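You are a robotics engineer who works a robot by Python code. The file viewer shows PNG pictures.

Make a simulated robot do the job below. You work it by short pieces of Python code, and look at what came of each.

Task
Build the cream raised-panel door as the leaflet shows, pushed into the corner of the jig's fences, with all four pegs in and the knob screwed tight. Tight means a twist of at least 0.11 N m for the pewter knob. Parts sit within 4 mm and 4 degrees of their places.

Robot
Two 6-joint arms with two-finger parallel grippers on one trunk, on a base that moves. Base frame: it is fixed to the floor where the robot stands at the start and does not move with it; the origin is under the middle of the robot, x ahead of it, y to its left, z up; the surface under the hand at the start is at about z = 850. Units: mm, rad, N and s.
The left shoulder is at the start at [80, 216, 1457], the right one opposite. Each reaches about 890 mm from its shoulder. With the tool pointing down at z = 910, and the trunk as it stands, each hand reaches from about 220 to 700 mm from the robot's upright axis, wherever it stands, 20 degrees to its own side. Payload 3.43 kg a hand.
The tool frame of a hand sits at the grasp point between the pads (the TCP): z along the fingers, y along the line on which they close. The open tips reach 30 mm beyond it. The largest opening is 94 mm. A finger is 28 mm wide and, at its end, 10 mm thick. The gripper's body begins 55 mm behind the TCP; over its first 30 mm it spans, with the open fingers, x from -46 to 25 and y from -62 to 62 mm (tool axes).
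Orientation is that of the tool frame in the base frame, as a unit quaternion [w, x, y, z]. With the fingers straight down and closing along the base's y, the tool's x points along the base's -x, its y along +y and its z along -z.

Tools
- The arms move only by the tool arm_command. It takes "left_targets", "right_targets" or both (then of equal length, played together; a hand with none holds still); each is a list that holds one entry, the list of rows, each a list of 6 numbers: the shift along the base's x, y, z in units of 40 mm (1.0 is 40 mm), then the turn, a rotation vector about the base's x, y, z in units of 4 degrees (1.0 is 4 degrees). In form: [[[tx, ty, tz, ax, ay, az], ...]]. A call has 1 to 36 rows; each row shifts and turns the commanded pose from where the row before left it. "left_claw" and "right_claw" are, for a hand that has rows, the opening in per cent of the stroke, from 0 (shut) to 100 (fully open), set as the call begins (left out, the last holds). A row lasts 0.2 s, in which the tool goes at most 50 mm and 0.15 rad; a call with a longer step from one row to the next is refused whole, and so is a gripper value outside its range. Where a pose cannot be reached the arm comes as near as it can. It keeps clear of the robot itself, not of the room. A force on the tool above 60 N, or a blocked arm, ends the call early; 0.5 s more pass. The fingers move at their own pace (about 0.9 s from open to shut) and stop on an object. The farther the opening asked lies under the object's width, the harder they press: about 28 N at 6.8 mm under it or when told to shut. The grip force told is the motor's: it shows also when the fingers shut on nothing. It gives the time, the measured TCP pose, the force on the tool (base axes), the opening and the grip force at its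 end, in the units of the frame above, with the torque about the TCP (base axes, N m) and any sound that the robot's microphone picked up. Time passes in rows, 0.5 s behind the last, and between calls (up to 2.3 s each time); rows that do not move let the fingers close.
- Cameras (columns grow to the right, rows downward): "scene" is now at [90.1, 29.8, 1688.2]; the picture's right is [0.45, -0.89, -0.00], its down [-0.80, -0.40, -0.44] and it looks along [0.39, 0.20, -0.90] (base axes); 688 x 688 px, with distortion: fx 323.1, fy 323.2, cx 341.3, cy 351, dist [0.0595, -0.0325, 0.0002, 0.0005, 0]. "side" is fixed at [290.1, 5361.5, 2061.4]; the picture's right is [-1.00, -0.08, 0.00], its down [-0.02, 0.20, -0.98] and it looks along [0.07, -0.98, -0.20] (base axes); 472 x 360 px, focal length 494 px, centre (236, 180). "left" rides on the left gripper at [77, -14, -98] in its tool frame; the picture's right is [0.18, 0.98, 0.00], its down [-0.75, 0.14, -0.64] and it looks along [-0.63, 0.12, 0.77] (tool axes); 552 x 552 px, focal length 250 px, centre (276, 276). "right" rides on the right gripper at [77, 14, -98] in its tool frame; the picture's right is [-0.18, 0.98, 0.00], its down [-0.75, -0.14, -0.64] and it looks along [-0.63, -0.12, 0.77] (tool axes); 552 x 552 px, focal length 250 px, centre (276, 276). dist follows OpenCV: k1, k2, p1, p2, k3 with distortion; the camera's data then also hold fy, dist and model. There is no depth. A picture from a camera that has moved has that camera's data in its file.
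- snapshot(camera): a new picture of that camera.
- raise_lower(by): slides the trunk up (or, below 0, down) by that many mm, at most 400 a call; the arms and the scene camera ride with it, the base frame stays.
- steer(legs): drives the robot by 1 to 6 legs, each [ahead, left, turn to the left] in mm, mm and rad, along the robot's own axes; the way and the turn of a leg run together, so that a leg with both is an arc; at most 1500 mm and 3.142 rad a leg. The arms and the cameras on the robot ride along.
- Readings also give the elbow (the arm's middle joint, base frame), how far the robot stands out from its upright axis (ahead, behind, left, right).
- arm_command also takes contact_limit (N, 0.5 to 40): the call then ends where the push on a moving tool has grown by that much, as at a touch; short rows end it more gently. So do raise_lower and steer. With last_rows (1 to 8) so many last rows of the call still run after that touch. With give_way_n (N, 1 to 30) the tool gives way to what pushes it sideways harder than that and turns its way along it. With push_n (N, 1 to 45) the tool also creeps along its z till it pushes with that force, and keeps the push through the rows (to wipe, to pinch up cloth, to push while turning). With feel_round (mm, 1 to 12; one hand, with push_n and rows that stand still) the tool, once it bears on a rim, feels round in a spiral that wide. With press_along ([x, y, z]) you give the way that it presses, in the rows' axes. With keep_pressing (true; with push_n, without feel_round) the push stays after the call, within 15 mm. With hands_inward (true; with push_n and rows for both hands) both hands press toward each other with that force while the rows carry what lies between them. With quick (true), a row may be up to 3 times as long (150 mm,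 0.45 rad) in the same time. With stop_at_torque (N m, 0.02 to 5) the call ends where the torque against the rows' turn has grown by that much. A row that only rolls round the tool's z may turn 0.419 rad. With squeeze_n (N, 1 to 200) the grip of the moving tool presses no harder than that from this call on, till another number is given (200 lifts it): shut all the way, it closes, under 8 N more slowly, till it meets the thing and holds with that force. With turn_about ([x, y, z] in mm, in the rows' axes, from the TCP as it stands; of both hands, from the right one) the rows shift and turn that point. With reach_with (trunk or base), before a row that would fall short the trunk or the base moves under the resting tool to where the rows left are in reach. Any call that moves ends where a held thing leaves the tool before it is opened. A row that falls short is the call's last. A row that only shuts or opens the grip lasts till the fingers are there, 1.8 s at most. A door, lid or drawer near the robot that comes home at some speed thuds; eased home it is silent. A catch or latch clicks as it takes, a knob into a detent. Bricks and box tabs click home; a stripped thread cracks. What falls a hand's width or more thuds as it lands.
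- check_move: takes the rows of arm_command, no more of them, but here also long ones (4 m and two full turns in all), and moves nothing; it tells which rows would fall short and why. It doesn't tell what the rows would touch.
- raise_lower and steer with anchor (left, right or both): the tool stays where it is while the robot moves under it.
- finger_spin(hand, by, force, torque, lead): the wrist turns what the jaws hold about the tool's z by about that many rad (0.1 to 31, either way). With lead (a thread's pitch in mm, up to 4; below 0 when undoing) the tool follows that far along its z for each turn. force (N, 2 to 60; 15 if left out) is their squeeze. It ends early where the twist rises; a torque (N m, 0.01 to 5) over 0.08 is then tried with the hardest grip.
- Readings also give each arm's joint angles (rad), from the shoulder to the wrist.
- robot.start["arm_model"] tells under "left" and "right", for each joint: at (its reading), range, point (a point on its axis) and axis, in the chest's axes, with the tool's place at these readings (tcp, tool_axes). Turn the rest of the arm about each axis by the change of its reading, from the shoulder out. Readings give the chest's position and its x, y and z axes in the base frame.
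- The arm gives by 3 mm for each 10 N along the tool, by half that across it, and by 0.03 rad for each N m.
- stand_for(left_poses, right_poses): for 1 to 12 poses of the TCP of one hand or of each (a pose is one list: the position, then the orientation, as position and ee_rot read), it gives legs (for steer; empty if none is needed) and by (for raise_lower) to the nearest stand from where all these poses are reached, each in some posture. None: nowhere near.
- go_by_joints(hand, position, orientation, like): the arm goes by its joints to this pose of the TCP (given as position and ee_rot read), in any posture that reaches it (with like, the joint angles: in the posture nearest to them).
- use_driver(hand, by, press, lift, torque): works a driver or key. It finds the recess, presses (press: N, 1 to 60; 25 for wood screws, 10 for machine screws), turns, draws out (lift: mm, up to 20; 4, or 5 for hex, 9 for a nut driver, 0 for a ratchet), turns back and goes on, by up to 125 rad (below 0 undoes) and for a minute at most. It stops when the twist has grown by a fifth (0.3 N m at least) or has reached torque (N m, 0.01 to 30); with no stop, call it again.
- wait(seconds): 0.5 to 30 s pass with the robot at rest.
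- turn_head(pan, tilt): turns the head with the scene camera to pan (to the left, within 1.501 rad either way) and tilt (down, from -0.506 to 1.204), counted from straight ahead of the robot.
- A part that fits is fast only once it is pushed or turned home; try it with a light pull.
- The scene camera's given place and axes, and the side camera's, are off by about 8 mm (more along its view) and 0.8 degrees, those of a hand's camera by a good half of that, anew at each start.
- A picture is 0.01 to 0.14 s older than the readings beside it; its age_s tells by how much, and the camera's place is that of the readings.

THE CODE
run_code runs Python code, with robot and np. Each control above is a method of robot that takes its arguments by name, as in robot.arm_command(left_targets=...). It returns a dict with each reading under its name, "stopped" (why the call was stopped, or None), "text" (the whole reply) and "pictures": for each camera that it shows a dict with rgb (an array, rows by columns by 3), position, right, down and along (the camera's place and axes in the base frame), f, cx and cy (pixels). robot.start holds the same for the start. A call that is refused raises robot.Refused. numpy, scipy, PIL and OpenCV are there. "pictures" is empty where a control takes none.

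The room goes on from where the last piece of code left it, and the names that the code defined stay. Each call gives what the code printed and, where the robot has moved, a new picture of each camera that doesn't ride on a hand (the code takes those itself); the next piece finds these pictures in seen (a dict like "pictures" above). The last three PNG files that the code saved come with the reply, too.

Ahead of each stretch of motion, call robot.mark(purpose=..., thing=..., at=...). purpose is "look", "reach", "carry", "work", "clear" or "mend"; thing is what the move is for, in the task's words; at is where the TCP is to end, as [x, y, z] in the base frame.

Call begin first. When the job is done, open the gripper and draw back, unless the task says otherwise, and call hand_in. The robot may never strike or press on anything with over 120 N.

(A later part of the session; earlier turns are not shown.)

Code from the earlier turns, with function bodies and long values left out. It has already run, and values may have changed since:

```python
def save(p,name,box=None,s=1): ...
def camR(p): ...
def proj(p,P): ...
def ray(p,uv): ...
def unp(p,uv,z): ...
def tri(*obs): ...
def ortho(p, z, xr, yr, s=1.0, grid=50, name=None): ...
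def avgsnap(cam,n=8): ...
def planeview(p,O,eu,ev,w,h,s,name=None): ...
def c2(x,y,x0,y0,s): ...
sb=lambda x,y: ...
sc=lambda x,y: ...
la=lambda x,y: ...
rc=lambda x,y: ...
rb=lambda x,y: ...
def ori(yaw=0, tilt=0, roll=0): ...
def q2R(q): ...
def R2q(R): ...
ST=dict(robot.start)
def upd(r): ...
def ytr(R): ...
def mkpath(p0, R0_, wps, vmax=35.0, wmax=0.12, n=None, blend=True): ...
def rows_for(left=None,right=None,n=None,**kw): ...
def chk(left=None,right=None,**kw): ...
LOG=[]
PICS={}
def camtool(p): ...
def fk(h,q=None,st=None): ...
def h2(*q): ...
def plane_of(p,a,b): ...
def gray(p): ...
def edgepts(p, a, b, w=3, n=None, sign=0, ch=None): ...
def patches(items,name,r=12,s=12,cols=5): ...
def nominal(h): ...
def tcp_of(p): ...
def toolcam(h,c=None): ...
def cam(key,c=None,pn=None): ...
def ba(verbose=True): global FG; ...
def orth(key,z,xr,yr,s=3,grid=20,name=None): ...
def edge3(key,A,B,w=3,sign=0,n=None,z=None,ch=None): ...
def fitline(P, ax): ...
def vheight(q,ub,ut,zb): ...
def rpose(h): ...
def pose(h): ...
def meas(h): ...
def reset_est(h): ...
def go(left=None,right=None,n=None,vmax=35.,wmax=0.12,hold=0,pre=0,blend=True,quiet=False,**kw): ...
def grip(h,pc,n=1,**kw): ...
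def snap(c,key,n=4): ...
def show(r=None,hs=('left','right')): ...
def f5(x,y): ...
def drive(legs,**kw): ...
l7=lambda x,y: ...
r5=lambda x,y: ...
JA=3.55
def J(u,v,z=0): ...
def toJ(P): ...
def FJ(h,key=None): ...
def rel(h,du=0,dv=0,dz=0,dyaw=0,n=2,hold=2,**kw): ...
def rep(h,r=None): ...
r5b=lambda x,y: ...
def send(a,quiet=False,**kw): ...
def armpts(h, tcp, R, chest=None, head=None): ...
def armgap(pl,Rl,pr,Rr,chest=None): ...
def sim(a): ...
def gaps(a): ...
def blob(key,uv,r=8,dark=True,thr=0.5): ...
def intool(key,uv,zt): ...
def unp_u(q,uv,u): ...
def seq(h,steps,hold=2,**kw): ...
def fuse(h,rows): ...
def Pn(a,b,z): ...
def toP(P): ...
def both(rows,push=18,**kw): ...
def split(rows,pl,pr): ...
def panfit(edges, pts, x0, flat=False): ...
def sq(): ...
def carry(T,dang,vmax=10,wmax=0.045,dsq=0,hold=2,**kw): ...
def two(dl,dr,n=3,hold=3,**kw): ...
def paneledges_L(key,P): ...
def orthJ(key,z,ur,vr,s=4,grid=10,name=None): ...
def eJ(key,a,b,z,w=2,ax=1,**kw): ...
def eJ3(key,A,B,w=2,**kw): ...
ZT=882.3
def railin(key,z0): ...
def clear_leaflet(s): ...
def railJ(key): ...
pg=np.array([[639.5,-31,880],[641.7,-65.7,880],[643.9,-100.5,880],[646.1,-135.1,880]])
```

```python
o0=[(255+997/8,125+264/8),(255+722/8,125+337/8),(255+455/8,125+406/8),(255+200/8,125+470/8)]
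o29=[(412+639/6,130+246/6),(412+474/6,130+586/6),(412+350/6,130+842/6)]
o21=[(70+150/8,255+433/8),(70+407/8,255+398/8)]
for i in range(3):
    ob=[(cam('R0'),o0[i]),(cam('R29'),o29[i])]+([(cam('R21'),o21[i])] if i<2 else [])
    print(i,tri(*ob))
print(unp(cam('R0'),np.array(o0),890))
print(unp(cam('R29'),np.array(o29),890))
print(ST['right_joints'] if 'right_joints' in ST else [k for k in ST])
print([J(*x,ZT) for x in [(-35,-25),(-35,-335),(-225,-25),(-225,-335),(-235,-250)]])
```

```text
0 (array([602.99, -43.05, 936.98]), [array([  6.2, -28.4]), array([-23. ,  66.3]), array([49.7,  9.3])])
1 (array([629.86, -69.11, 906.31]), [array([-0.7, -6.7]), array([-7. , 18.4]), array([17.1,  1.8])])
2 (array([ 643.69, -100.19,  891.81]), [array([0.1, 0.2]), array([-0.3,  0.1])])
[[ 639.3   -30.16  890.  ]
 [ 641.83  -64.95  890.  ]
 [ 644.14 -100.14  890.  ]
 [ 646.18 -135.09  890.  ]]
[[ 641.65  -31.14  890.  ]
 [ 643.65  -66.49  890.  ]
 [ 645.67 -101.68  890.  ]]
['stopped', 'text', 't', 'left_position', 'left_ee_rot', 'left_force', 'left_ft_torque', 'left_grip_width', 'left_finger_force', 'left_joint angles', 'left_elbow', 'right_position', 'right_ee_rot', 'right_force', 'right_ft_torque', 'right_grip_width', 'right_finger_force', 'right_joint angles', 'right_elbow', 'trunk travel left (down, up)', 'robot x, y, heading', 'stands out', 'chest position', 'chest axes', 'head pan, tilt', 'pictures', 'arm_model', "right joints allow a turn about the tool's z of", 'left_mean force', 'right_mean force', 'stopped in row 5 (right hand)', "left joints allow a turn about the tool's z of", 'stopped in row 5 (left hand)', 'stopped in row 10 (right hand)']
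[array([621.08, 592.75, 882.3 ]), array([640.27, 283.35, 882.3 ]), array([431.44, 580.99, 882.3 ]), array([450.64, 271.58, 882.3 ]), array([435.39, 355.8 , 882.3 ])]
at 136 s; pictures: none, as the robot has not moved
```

```python
print(tri((cam('R0'),o0[0]),(cam('R29'),o29[0])))
print(tri((cam('R0'),o0[1]),(cam('R29'),o29[1])))
print(tri((cam('R0'),o0[2]),(cam('R29'),o29[2]),(cam('R21'),o21[1])))
print(tri((cam('R0'),o0[3]),(cam('R21'),o21[0])))
print(ST['right_joint angles'],ST['right_elbow'],ST['chest position'],ST["right joints allow a turn about the tool's z of"])
print(ST['text'])
am=robot.start['arm_model']['right']; print(am)
```

```text
(array([638.97, -30.56, 892.26]), [array([0.3, 0.4]), array([-1.2,  0.5])])
(array([641.3 , -65.26, 892.17]), [array([0.2, 0.2]), array([-0.5,  0.1])])
(array([ 643.95, -100.12,  891.46]), [array([0.2, 0.3]), array([-0.2, -0.3]), array([-0.4,  0. ])])
(array([ 645.94, -134.94,  891.16]), [array([0.1, 0.1]), array([-0.2, -0.1])])
[-0.88, -0.054, 0.0, 1.799, 0.01, -1.756, -0.75] [233.9, 178.5, 1091.4] [140.3, 382.5, 1457.0] [3.665, -2.094]
t: 0.0
left_position: [426.7, 396.3, 999.7]
left_ee_rot: [0.0, 0.0, 1.0, 0.0]
left_force: [-0.7, -0.2, 0.7]
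left_ft_torque: [0.0, -0.01, -0.02]
left_grip_width: 93.9
left_finger_force: 0.0
left_joint angles: [0.478, 0.141, 0.0, 1.869, 0.0, -2.011, -0.478]
left_elbow: [159.4, 254.7, 1103.3]
right_position: [623.9, -134.9, 1072.7]
right_ee_rot: [0.0, -0.001, 1.0, 0.0]
right_force: [0.0, 0.0, -1.1]
right_ft_torque: [0.02, -0.01, -0.02]
right_grip_width: 94.2
right_finger_force: 0.1
right_joint angles: [-0.145, 0.63, 0.0, 1.347, 0.0, -1.977, 0.145]
right_elbow: [321.1, -178.2, 1184.8]
trunk travel left (down, up): [-788.0, 52.0]
robot x, y, heading: [-3.8, 3.5, 0.001]
stands out: [670.0, 332.0, 458.0, 304.0]
chest position: [0.2, 0.2, 1457.3]
chest axes: [[1.0, 0.0, -0.0002], [0.0, 1.0, -0.0001], [0.0002, 0.0001, 1.0]]
head pan, tilt: [0.463, 1.115]
{'at': [-0.14573, 0.62954, 0.0, 1.34774, -0.00035, -1.97728, 0.14469], 'range': [[-1.8675, 1.8675], [-1.15192, 2.16421], [0.0, 0.0], [0.03491, 2.56563], [-2.86234, 2.86234], [-2.00713, 2.00713], [-3.00197, 3.00197]], 'point': [[79.6, -215.7, 102.1], [79.6, -215.7, 0.2], [143.0, -206.4, -87.7], [320.4, -180.4, -270.9], [427.3, -164.7, -264.7], [623.5, -135.9, -179.3], [623.5, -135.9, -249.3]], 'axis': [[0.0002, 0.0001, -1.0], [0.1452, -0.9894, 0.0], [0.0, 0.0, 0.0], [0.1452, -0.9894, 0.0], [0.9087, 0.1333, 0.3956], [0.1451, -0.9894, 0.0003], [0.0004, -0.0002, -1.0]], 'slides': [False, False, False, False, False, False, False], 'tcp': [623.6, -135.9, -384.3], 'tool_axes': [[-1.0, -0.0008, -0.0004], [-0.0008, 1.0, -0.0002], [0.0004, -0.0002, -1.0]]}
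at 136 s; pictures: none, as the robot has not moved
```

```python
PEG=np.array([[639.1,-30.4,891.5],[641.4,-65.3,891.5],[643.7,-100.1,891.5],[646.0,-135.0,891.5]])
RP=ori(90+JA)
HOLE={'FL':(-35,-25),'NL':(-225,-25),'FR':(-35,-335),'NR':(-225,-335)}
def hp(k,z): return J(*HOLE[k],z)
def pgp(i,z): return np.r_[PEG[i,:2],z]
w=[(J(-234.5,-181.3,940),RP),(np.array([520,230,965]),RP),(pgp(0,955),RP),(pgp(0,909),RP),(pgp(0,965),RP),(hp('FL',965),RP),(hp('FL',910),RP)]
chk(right=w,vmax=50)
w=[(J(-234.5,-181.3,960),RP),(hp('NL',965),RP),(hp('NL',910),RP),(hp('NL',960),RP),(pgp(3,960),RP),(pgp(3,909),RP)]
chk(right=w,vmax=50)
w=[(J(-234.5,-181.3,960),RP),(hp('NR',965),RP),(hp('NR',910),RP),(hp('NR',960),RP),(pgp(3,960),RP),(pgp(3,909),RP)]
chk(right=w,vmax=50)
```

```text
every row is in reach
right hand would fall short: row 4, 5, 6 (row 4: the arm would meet the robot's body; short by 41.0 mm and 0.0 rad; another posture of the arm reaches the last pose; with reach_with the robot looks for a place from which the rows are in reach)
every row is in reach
at 136 s; pictures: scene, side
```

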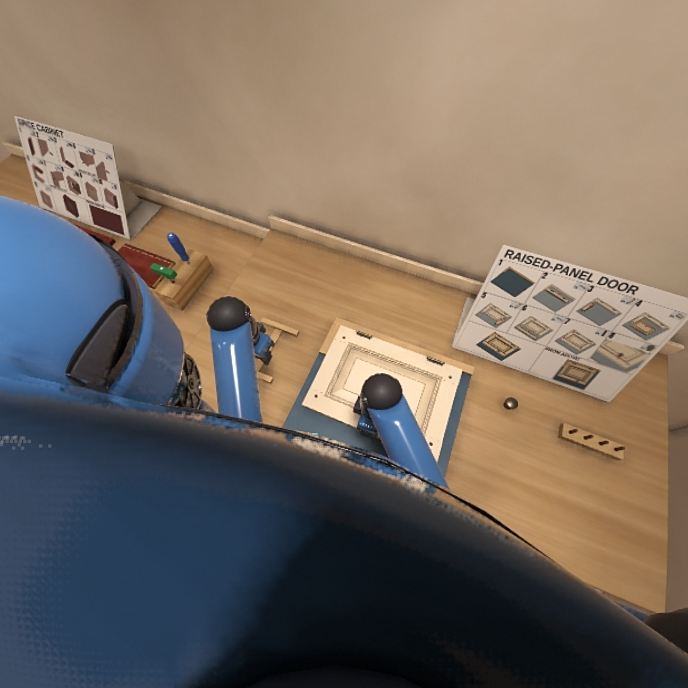

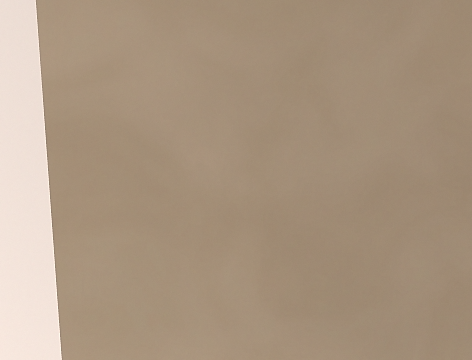

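```python
for z in (965,950,935,910):
  for yaw in (93.55,48,3.55):
    w=[(J(-234.5,-181.3,z),ori(yaw)),(hp('NL',z),ori(yaw))]
    a=rows_for(None,w,vmax=25,wmax=0.3)
    print(z,yaw,len(a['right_targets'][0]),robot.check_move(**a)['text'][:150])
pl,Rl=pose('left')
w=[(J(-234.5,-181.3,965),RP),(hp('NL',965),RP)]
a=rows_for([(pl+[0,120,0],Rl)],w,vmax=25); print(robot.check_move(**a)['text'])
```

```text
965 93.55 11 right hand would fall short: row 7, 8, 9, 10, 11 (row 7: the arm would meet the robot's body; short by 21.0 mm and 0.0 rad; no clear posture reaches t
965 48 11 right hand would fall short: row 7, 8, 9, 10, 11 (row 7: the arm would meet the robot's body; short by 19.0 mm and 0.0 rad; no clear posture reaches t
965 3.55 13 right hand would fall short: row 9, 10, 11, 12, 13 (row 9: the arm would meet the robot's body; short by 15.0 mm and 0.0 rad; no clear posture reaches
950 93.55 10 right hand would fall short: row 6, 7, 8, 9, 10 (row 6: the arm would meet the robot's body; short by 17.0 mm and 0.0 rad; no clear posture reaches th
950 48 11 right hand would fall short: row 7, 8, 9, 10, 11 (row 7: the arm would meet the robot's body; short by 19.0 mm and 0.0 rad; no clear posture reaches t
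950 3.55 13 right hand would fall short: row 9, 10, 11, 12, 13 (row 9: the arm would meet the robot's body; short by 15.0 mm and 0.0 rad; no clear posture reaches
935 93.55 9 right hand would fall short: row 5, 6, 7, 8, 9 (row 5: the arm would meet the robot's body; short by 12.0 mm and 0.0 rad; no clear posture reaches the
935 48 11 right hand would fall short: row 7, 8, 9, 10, 11 (row 7: the arm would meet the robot's body; short by 19.0 mm and 0.0 rad; no clear posture reaches t
935 3.55 13 right hand would fall short: row 9, 10, 11, 12, 13 (row 9: the arm would meet the robot's body; short by 15.0 mm and 0.0 rad; no clear posture reaches
910 93.55 9 right hand would fall short: row 5, 6, 7, 8, 9 (row 5: the arm would meet the robot's body; short by 21.0 mm and 0.0 rad; no clear posture reaches the
910 48 11 right hand would fall short: row 7, 8, 9, 10, 11 (row 7: the arm would meet the robot's body; short by 19.0 mm and 0.0 rad; no clear posture reaches t
910 3.55 13 right hand would fall short: row 9, 10, 11, 12, 13 (row 9: the arm would meet the robot's body; short by 15.0 mm and 0.0 rad; no clear posture reaches
right hand would fall short: row 7, 8, 9, 10, 11 (row 7: the arm would meet the robot's body; short by 21.0 mm and 0.0 rad; no clear posture reaches the last pose from here; it does with the base 0.0 mm ahead and 100.0 to the left; it does with the tool turned by [0.175, 0.192, 0.0] rad about the base axes; with reach_with the robot looks for a place from which the rows are in reach)
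at 136 s; pictures: scene, side
```

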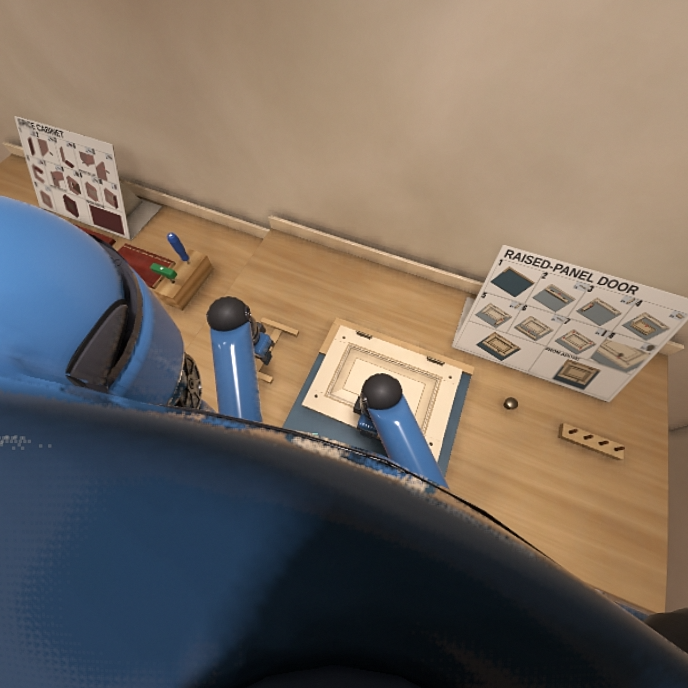

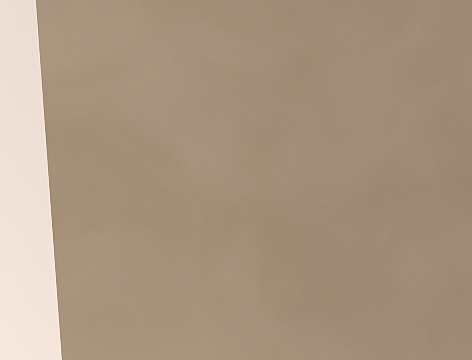

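```python
import re
last=None
for t in LOG:
    m=re.search(r'robot x, y, heading: (\[.*?\])',t); tt=re.search(r'^t: ([\d.]+)',t,re.M)
    if m:
        v=np.array(eval(m.group(1)))
        if last is None or np.abs(v-last)[:2].max()>15: print(tt and tt.group(1),v)
        last=v
print(LOG[-1])
def PQ(p,R): q=R.as_quat(); return [float(x) for x in p]+[float(q[3]),float(q[0]),float(q[1]),float(q[2])]
poses=[PQ(pgp(0,960),RP),PQ(pgp(3,909),RP),PQ(pgp(3,960),RP),PQ([646.5,116.7,895],RP),PQ(J(-235,-250,925),RP)]+[PQ(hp(k,955),RP) for k in HOLE]+[PQ(hp(k,912),RP) for k in ('NL','NR','FL')]
r=robot.stand_for(right_poses=poses); print(r['text'])
```

```text
2.1 [-3.8  3.5  0. ]
16.0 [128.1 380.9   0. ]
47.3 [ 24.3 708.6  -0. ]
95.0 [140.7 380.2  -0. ]
t: 135.8
left_position: [444.7, 743.9, 964.3]
left_ee_rot: [0.046, -0.032, 0.998, 0.002]
left_force: [0.5, 1.0, -0.2]
left_mean force: [-0.28, 0.57, -0.01]
left_ft_torque: [-0.02, -0.03, -0.04]
left_grip_width: 27.7
left_finger_force: 0.1
left_joint angles: [0.62, -0.267, 0.0, 2.18, 0.049, -1.834, -0.539]
left_elbow: [176.5, 564.9, 1094.2]
right_position: [431.8, 424.4, 906.1]
right_ee_rot: [0.006, 0.728, -0.686, -0.004]
right_force: [-13.8, -0.3, 2.2]
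right_mean force: [-13.27, 0.11, 1.87]
right_ft_torque: [-0.04, 0.15, -0.06]
right_grip_width: 49.6
right_finger_force: 28.2
right_joint angles: [-0.88, -0.054, 0.0, 1.799, 0.01, -1.756, -0.75]
right_elbow: [233.9, 178.5, 1091.4]
right joints allow a turn about the tool's z of: [3.665, -2.094]
trunk travel left (down, up): [-788.0, 52.0]
robot x, y, heading: [140.7, 379.8, -0.004]
stands out: [346.0, 379.0, 415.0, 378.0]
chest position: [140.3, 382.5, 1457.0]
chest axes: [[1.0, -0.0016, 0.0019], [0.0016, 1.0, 0.0], [-0.0019, 0.0, 1.0]]
head pan, tilt: [0.463, 1.115]
legs: [[0.0, 0.0, 0.524]]
by: 0.0
at 136 s; pictures: scene, side
```

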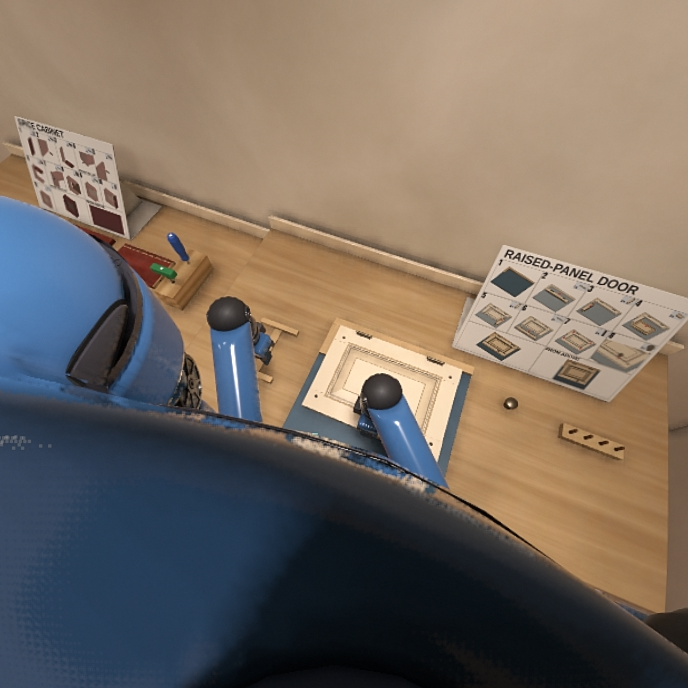

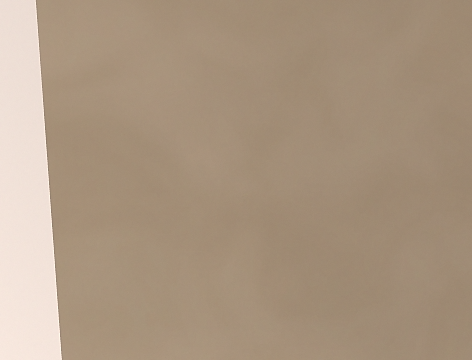

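```python
def longrows(h,wps):
    p,R=pose(h); rows=[]
    for q,S in wps:
        rows.append(np.r_[(np.array(q)-p)/40,np.degrees((S*R.inv()).as_rotvec())/4].tolist()); p=np.array(q,float); R=S
    return {h+'_targets':[rows]}
def tour(d,name):
    T={'NL':[hp('NL',960),hp('NL',905)],
       'FL':[hp('FL',960),hp('FL',905)],
       'NR':[J(-200,-250,960),hp('NR',955),hp('NR',905)],
       'p1':[np.array([560,200,960]),pgp(0,960),pgp(0,905)],
       'p4':[np.array([560,200,960]),pgp(3,950),pgp(3,905)],
       'stud':[J(-235,-250,950),J(-235,-250,905)],
       'NRp4':[J(-200,-250,955),hp('NR',950),pgp(3,950)]}[name]
    w=[(J(-225,-181,950),RP)]+[(p-np.array([d[0],d[1],0]),RP) for p in T]
    t=robot.check_move(**longrows('right',w))['text']
    return 'ok' if t.startswith('every') else t[27:120]
for d in [(0,60),(0,80),(0,100),(-20,60),(-20,80),(-30,50)]:
    print(d,{n:tour(d,n) for n in ['NL','FL','NR','p1','p4','stud','NRp4']})
q=cam('S15'); print(unp(q,np.array([[268,228],[240,272],[215,325]]),850.3))
```

```text
(0, 60) {'NL': ": row 2, 3 (row 2: the arm would meet the robot's body; short by 32.0 mm and 0.0 rad; no clea", 'FL': 'ok', 'NR': 'ok', 'p1': 'ok', 'p4': 'ok', 'stud': 'ok', 'NRp4': 'ok'}
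(0, 80) {'NL': ": row 2, 3 (row 2: the arm would meet the robot's body; short by 14.0 mm and 0.0 rad; no clea", 'FL': 'ok', 'NR': 'ok', 'p1': 'ok', 'p4': 'ok', 'stud': 'ok', 'NRp4': 'ok'}
(0, 100) {'NL': 'ok', 'FL': 'ok', 'NR': 'ok', 'p1': 'ok', 'p4': 'ok', 'stud': 'ok', 'NRp4': 'ok'}
(-20, 60) {'NL': ": row 2, 3 (row 2: the arm would meet the robot's body; short by 8.0 mm and 0.0 rad; no clear", 'FL': 'ok', 'NR': 'ok', 'p1': 'ok', 'p4': 'ok', 'stud': 'ok', 'NRp4': 'ok'}
(-20, 80) {'NL': 'ok', 'FL': 'ok', 'NR': 'ok', 'p1': 'ok', 'p4': 'ok', 'stud': 'ok', 'NRp4': 'ok'}
(-30, 50) {'NL': 'ok', 'FL': 'ok', 'NR': 'ok', 'p1': 'ok', 'p4': 'ok', 'stud': 'ok', 'NRp4': 'ok'}
[[ 909.21 1032.7   850.3 ]
 [ 701.93 1011.14  850.3 ]
 [ 500.95  964.71  850.3 ]]
at 136 s; pictures: scene, side
```

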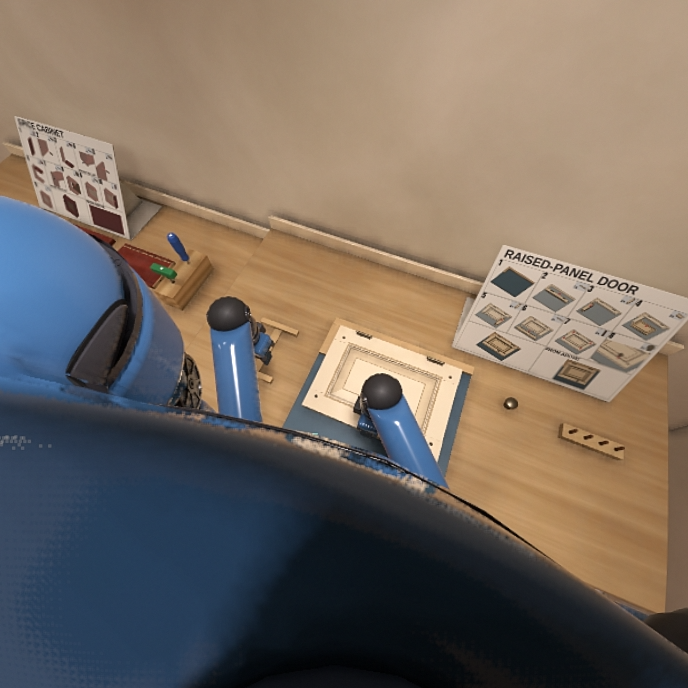

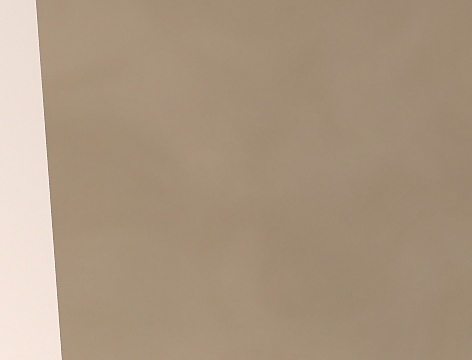

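```python
for d in [(-25,85),(-15,78),(-35,95)]:
    print(d,{n:tour(d,n) for n in ['NL','FL','NR','p1','p4','NRp4']})
p,R=pose('right')
d=J(-5.5,0,0)-J(0,0,0)
rows=[np.r_[d/40,0,0,0].tolist(),[0.]*6,[0.]*6,[0.]*6]
p1=p+d
rows+=mkpath(p1,R,[(p1+[0,0,38],RP)],vmax=20)
a={'right_targets':[rows]}
print(len(rows),robot.check_move(**a)['text'])
robot.mark(purpose='clear',thing='knob stile',at=(p1+[0,0,38]).tolist())
r=send(a,quiet=True,right_claw=62); rep('right',r)
reset_est('right')
snap('right','R35'); snap('left','L32')
w=[(np.array([520,230,962]),RP),(pgp(0,950)+[-8,25,0],RP),(pgp(0,935),RP)]
a=rows_for(None,w,vmax=45); print(len(a['right_targets'][0]),robot.check_move(**a)['text'])
orthJ('L32',ZT,(-290,10),(-100,30),s=4,grid=10,name='o1.png')
save(PICS['R35'],'a.png',None,2)
```

```text
(-25, 85) {'NL': 'ok', 'FL': 'ok', 'NR': 'ok', 'p1': 'ok', 'p4': 'ok', 'NRp4': 'ok'}
(-15, 78) {'NL': 'ok', 'FL': 'ok', 'NR': 'ok', 'p1': 'ok', 'p4': 'ok', 'NRp4': 'ok'}
(-35, 95) {'NL': 'ok', 'FL': 'ok', 'NR': 'ok', 'p1': 'ok', 'p4': ': row 4 (row 4: the arm is stretched; short by 19.0 mm and 0.0 rad; the last pose is in reach', 'NRp4': 'ok'}
8 every row is in reach
right stop: None J [-235.46 -181.49  942.66] meas [-235.93 -181.64  942.43] ytr [93.52 -0.15  0.17] F [ 0.13  0.49 -0.4 ] mean  T [-0.02, 0.0, 0.01] w 58.5 []
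13 every row is in reach
at 139 s; pictures: scene, side, o1.png, a.png
```

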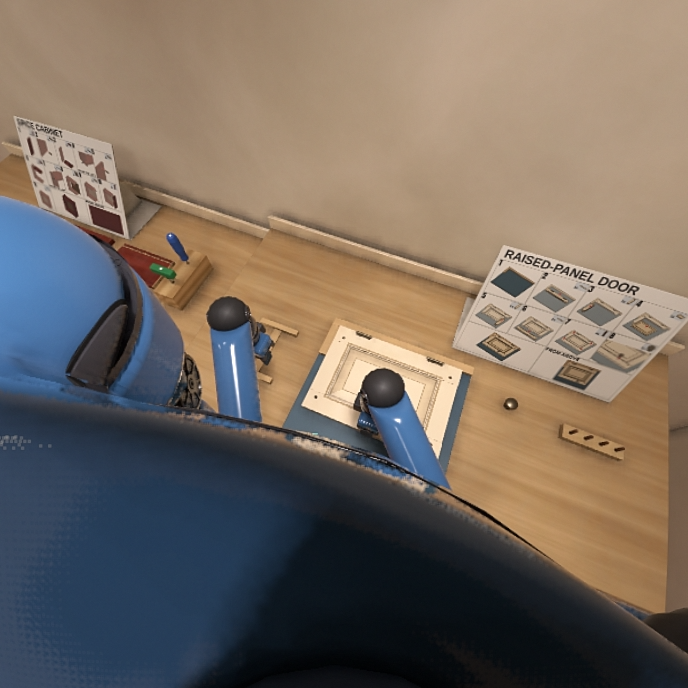

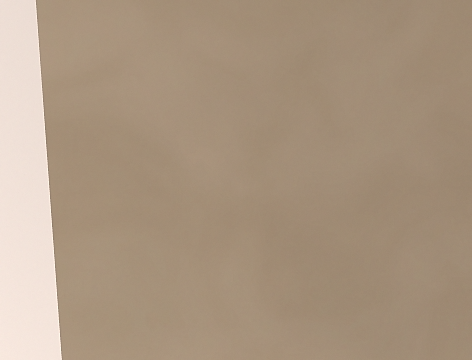

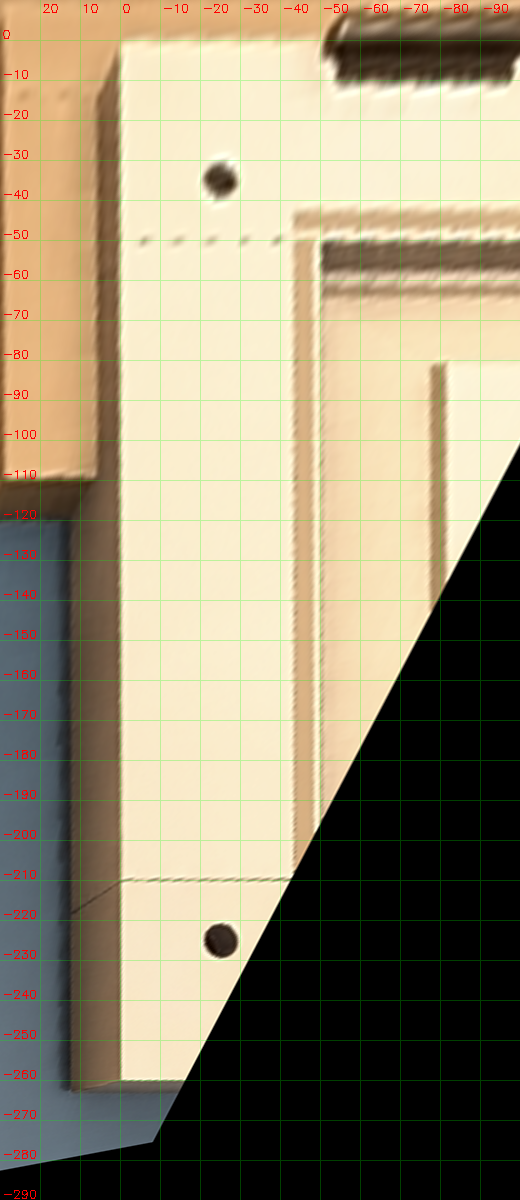

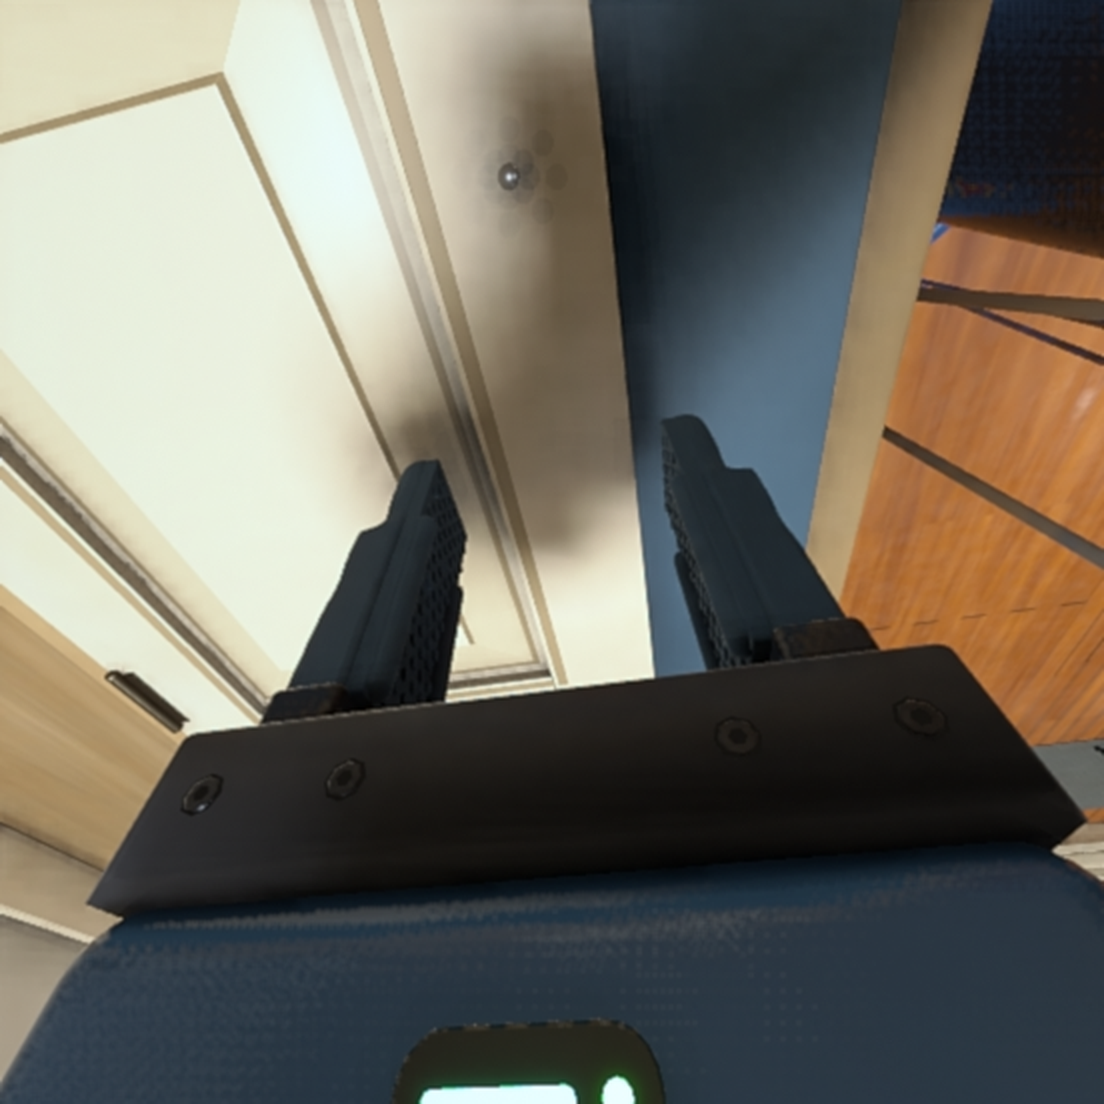

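```python
robot.mark(purpose='reach',thing='peg',at=pgp(0,909.5).tolist())
w=[(np.array([520,230,962]),RP),(pgp(0,950)+[-8,25,0],RP),(pgp(0,933),RP)]
r=go(right=w,vmax=45,hold=1,quiet=True,right_claw=24); rep('right',r)
snap('right','R36')
q=cam('R36'); print(q['T'][0],pose('right')[0]); print(proj(q,PEG))
save(PICS['R36'],'a.png',None,2)
save(PICS['R36'],'b.png',(220,150,340,300),8)
```

```text
right stop: None J [ -55.9  -648.05  933.77] meas [ -56.12 -648.03  934.33] ytr [93.43  0.08 -0.01] F [0.32 0.28 0.2 ] mean  T [0.02, 0.02, 0.0] w 22.6 []
[638.69 -30.39 934.05] [638.8  -30.39 933.77]
[[277.09 228.91]
 [264.39 170.09]
 [246.53  87.4 ]
 [219.39 -38.29]]
at 142 s; pictures: scene, side, a.png, b.png
```

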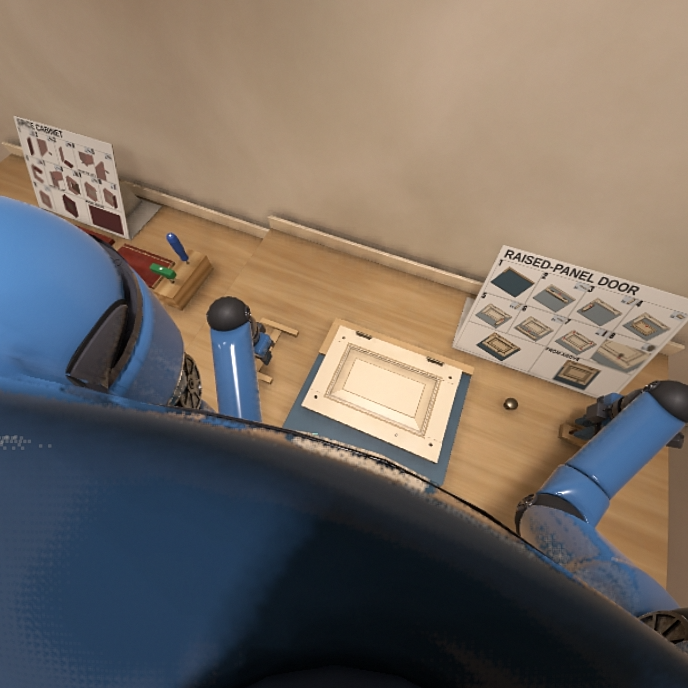

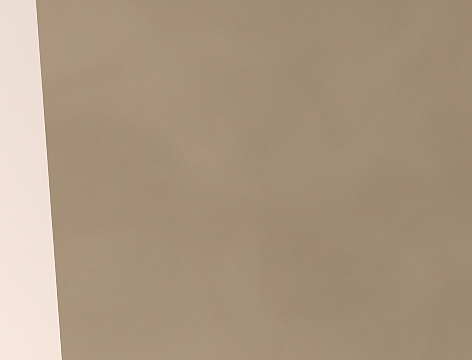

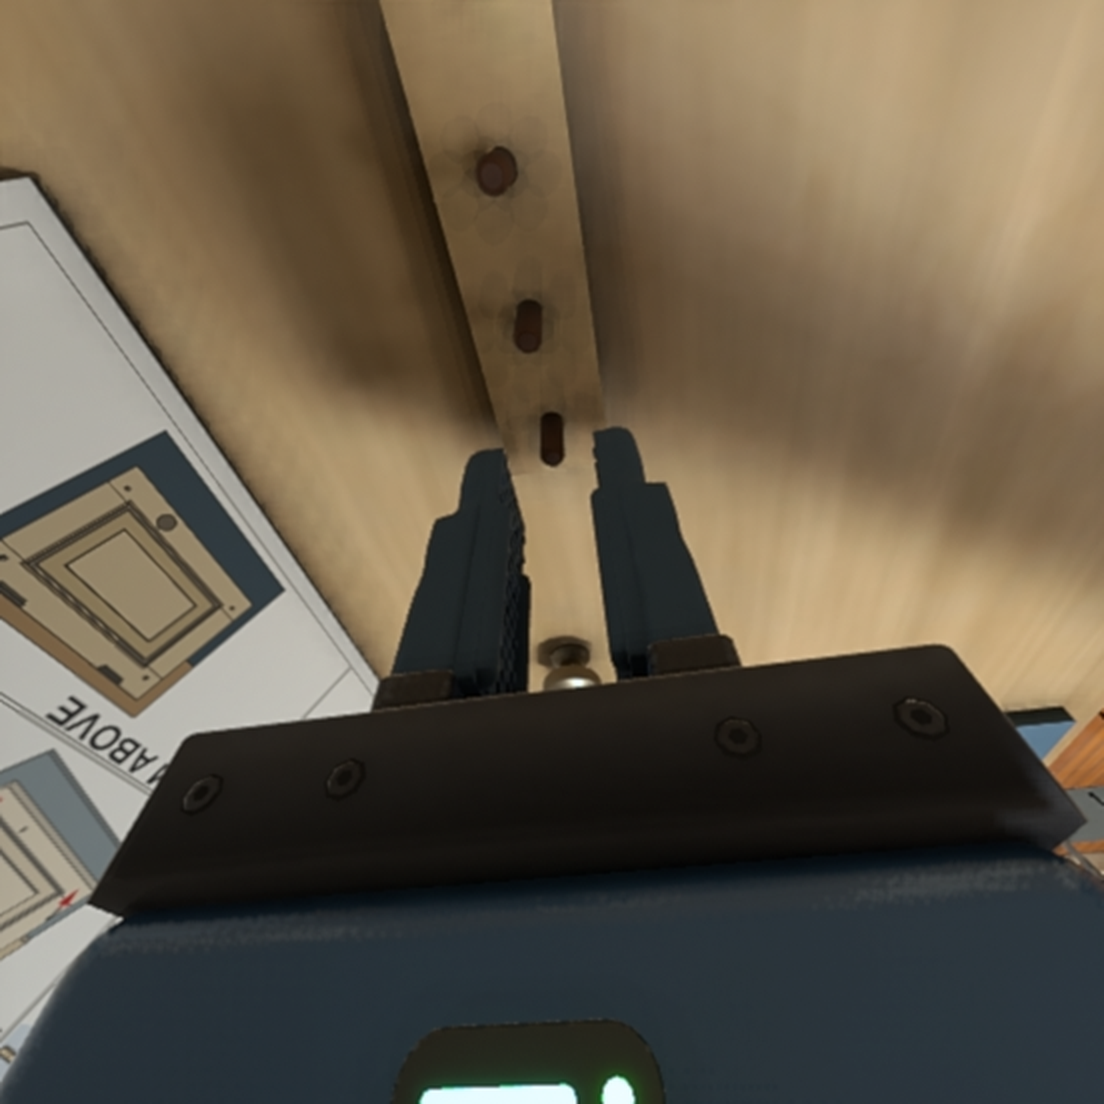

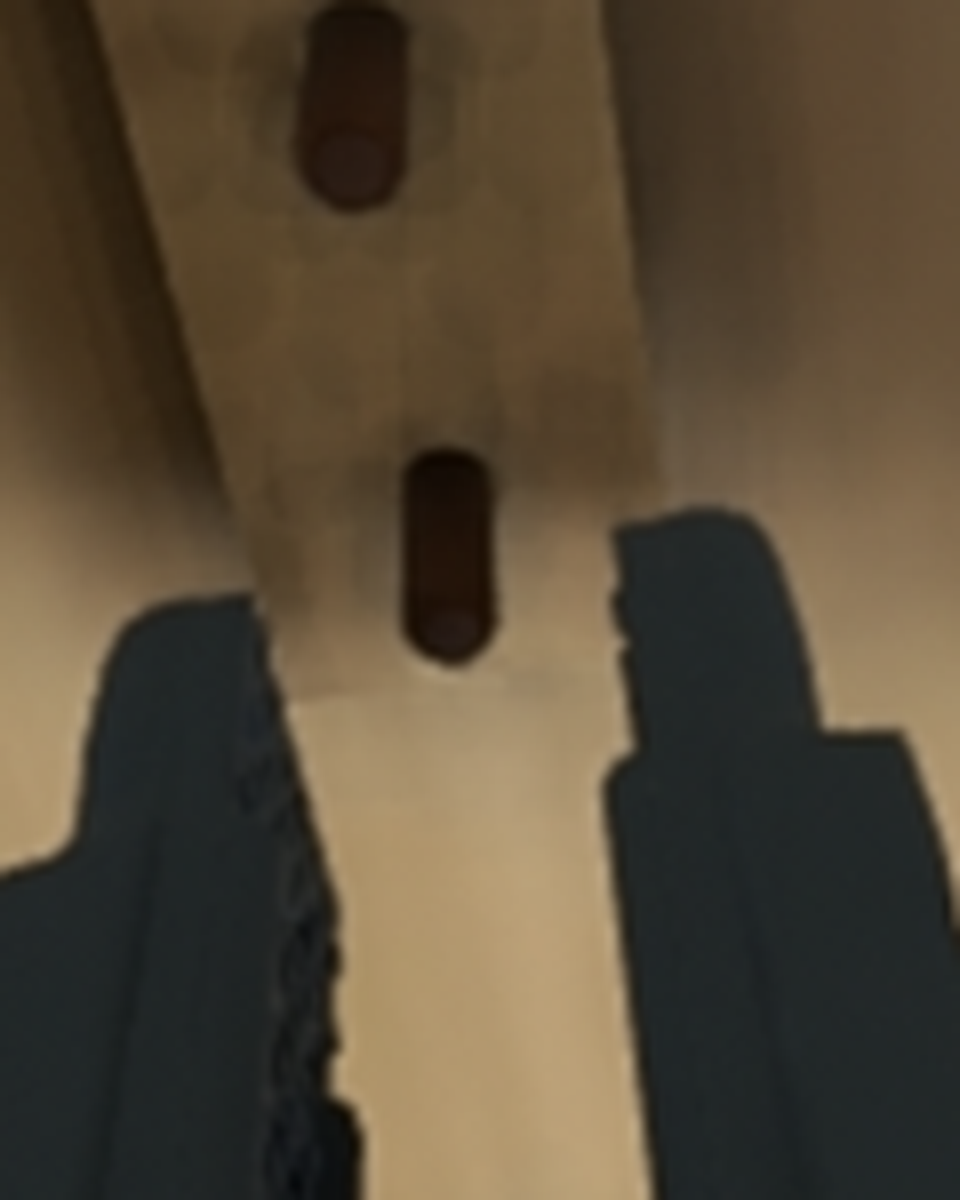

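```python
q=cam('R36')
ob=np.array([(276.4,228.75),(264.1,170.9),(245.7,86.8)])
U=unp(q,ob,891.5); print(U)
for i in range(3): print(tri((cam('R0'),o0[i]),(cam('R29'),o29[i]),(q,ob[i])))
off=pose('right')[0]-q['T'][0]
tgt=np.r_[U[0,:2],909.5]+off; print(tgt)
r=go(right=[(tgt,RP)],vmax=12,hold=0,quiet=True); rep('right',r)
r=grip('right',0,quiet=True); rep('right',r)
snap('right','R37')
save(PICS['R37'],'b.png',(220,170,340,320),8)
```

```text
[[ 639.5   -30.56  891.5 ]
 [ 641.61  -64.92  891.5 ]
 [ 644.01 -100.35  891.5 ]]
(array([639.31, -30.61, 891.84]), [array([0.1, 0.6]), array([-1.3,  0.3]), array([0.3, 0.2])])
(array([641.42, -65.22, 892.12]), [array([0.2, 0.3]), array([-0.3,  0. ]), array([ 0.2, -0.3])])
(array([ 643.87, -100.28,  891.63]), [array([0. , 0.3]), array([-0.3,  0. ]), array([0.3, 0.1])])
[639.61 -30.56 909.22]
right stop: None J [ -54.26 -647.7   908.87] meas [ -53.39 -647.1   908.51] ytr [93.56  0.15 -0.09] F [-0.14 -0.59  0.1 ] mean  T [0.0, 0.01, 0.02] w 22.6 []
right stop: None J [ -54.18 -647.93  908.84] meas [ -54.09 -648.21  908.8 ] ytr [93.47  0.08 -0.13] F [ 0.34 -0.92  0.  ] mean [-0.21 -0.47  0.02] T [0.03, 0.02, 0.01] w 6.6 []
at 144 s; pictures: scene, side, b.png
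```

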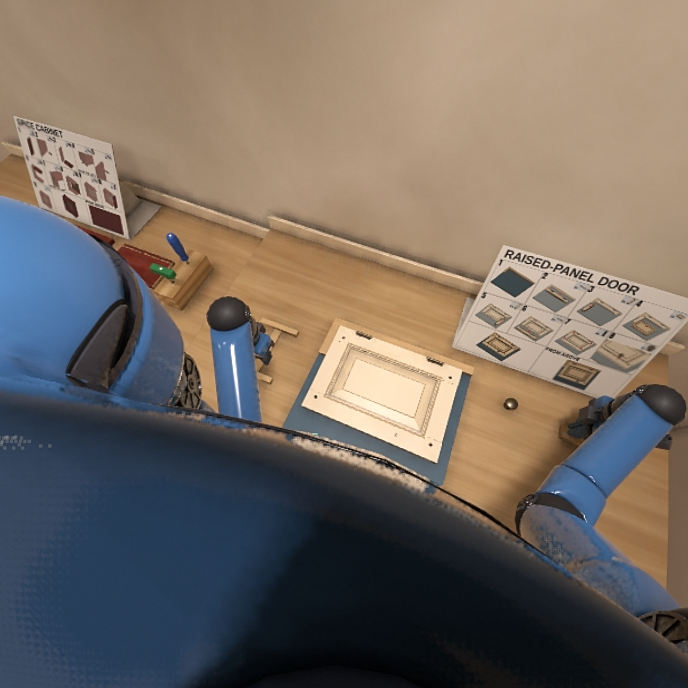

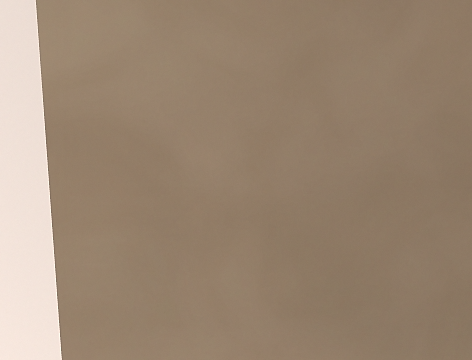

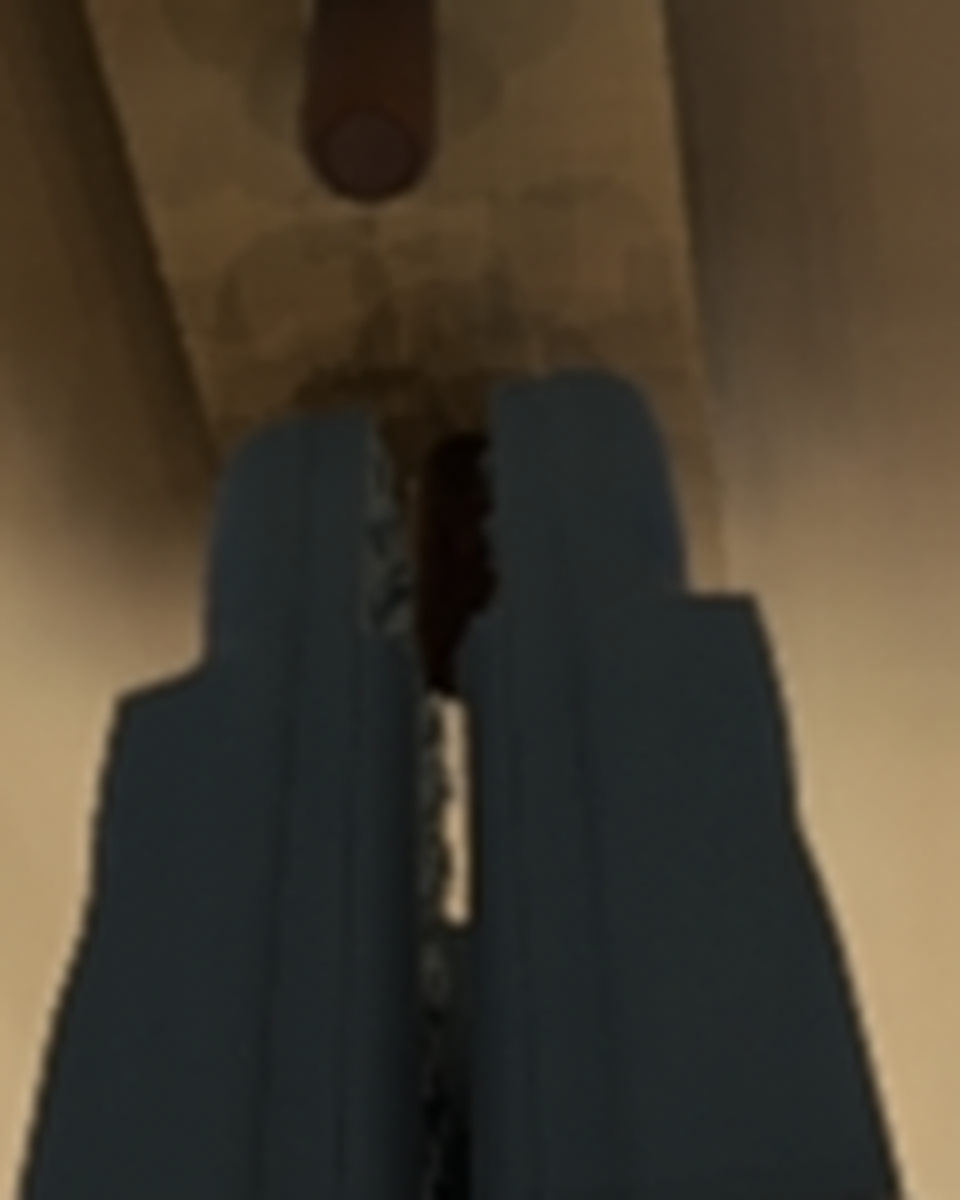

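```python
PEG=np.array([[639.35,-30.5,891.8],[641.5,-65.3,891.8],[643.8,-100.2,891.8],[646.0,-135.1,891.8]])
q=cam('R37'); t,R=q['T']
u2=unp(q,np.array([(265.9,189.4)]),891.8)[0]; print('peg2 seen',u2,'TCP',t)
pt=R.inv().apply(u2+PEG[0]-PEG[1]-t); print('peg1 top in tool',pt)
p,_=pose('right')
w=[(p+[0,0,36],RP),(p+[-2,45,52],RP),(hp('FL',960)+[3,-50,0],RP),(hp('FL',952),RP)]
a=rows_for(None,w,vmax=42); print(len(a['right_targets'][0]),robot.check_move(**a)['text']); print(np.array([x[0] for x in sim(a)['right']]).round(1)[:6], gaps(a))
```

```text
peg2 seen 642.0962057630957 TCP [640.56 -30.31 908.82]
peg1 top in tool [-705.75  -40.99  267.42]
18 every row is in reach
[[640.5 -30.2 908.8]
 [640.5 -30.2 923.1]
 [639.8 -14.7 944.6]
 [638.5  18.9 958.3]
 [637.3  59.1 960.8]
 [636.2  99.7 960.7]] [429. 429. 429. 429. 429. 427. 423. 417. 410. 402. 394. 384. 373. 361. 332. 298. 266. 241. 231.]
at 144 s; pictures: scene, side
```

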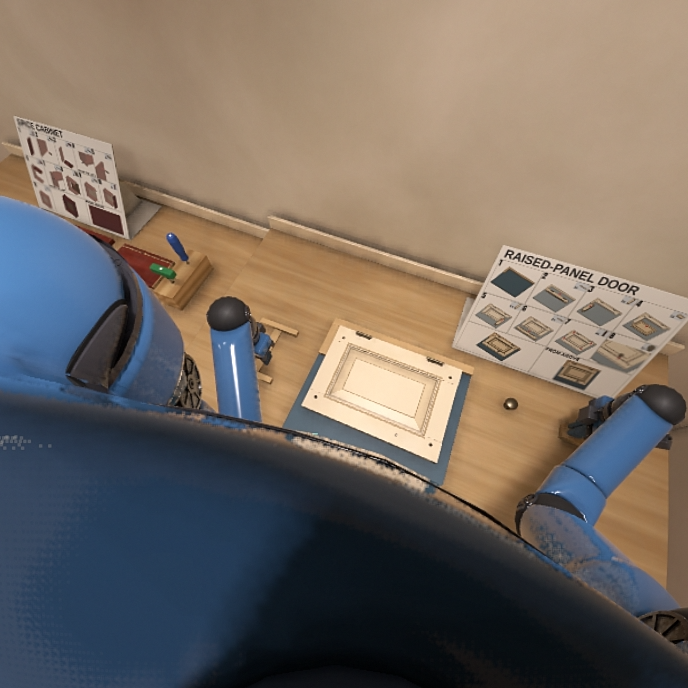

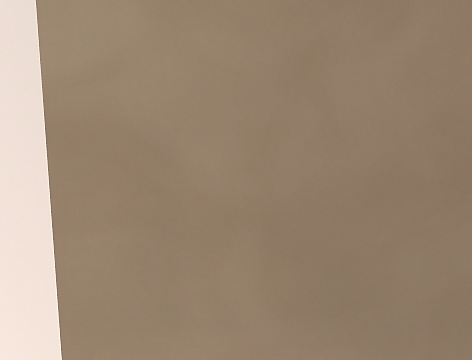

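```python
u2=unp(q,np.array([(265.9,189.4)]),891.8).reshape(3)
pt=R.inv().apply(u2+PEG[0]-PEG[1]-t); print('peg2 seen',u2,'peg1 top in tool',pt)
def lifted(h,dzs,wps,vmax=42,pre=0,hold=1):
    p,R=pose(h); rows=[[0.]*6]*pre+[[0,0,dz/40,0,0,0] for dz in dzs]
    rows+=mkpath(p+[0,0,sum(dzs)],R,wps,vmax=vmax)+[[0.]*6]*hold
    return {h+'_targets':[rows]}
p,_=pose('right')
a=lifted('right',[10,16],[(p+[0,4,40],RP),(p+[-2,45,52],RP),(hp('FL',960)+[3,-50,0],RP),(hp('FL',952),RP)])
print(len(a['right_targets'][0]),np.array([x[0] for x in sim(a)['right']]).round(1)[:7])
robot.mark(purpose='carry',thing='peg',at=hp('FL',914).tolist())
r=send(a,quiet=True); rep('right',r)
snap('right','R38'); snap('left','L33')
print(proj(cam('R38'),hp('FL',ZT)),proj(cam('L33'),hp('FL',ZT)))
save(PICS['R38'],'a.png',None,2)
save(PICS['R38'],'b.png',(230,160,330,280),9)
c=proj(cam('L33'),hp('FL',ZT+10)).astype(int); save(PICS['L33'],'c.png',(c[0]-50,c[1]-35,c[0]+50,c[1]+45),9); print(c)
```

```text
peg2 seen [642.1  -64.63 891.8 ] peg1 top in tool [-0.5   0.63 17.02]
20 [[640.5 -30.2 908.8]
 [640.5 -30.2 918.8]
 [640.5 -30.2 934.8]
 [640.3 -23.7 946.4]
 [639.1   6.  956.4]
 [637.6  46.9 960.7]
 [636.5  88.4 960.7]]
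right stop: None J [-34.44 -24.52 951.63] meas [-33.78 -23.95 951.18] ytr [93.83  0.04 -0.25] F [0.51 0.07 0.4 ] mean  T [-0.01, 0.01, 0.03] w 6.6 []
[278.86 208.41] [108.68 309.56]
[104 316]
at 148 s; pictures: scene, side, a.png, b.png, c.png
```

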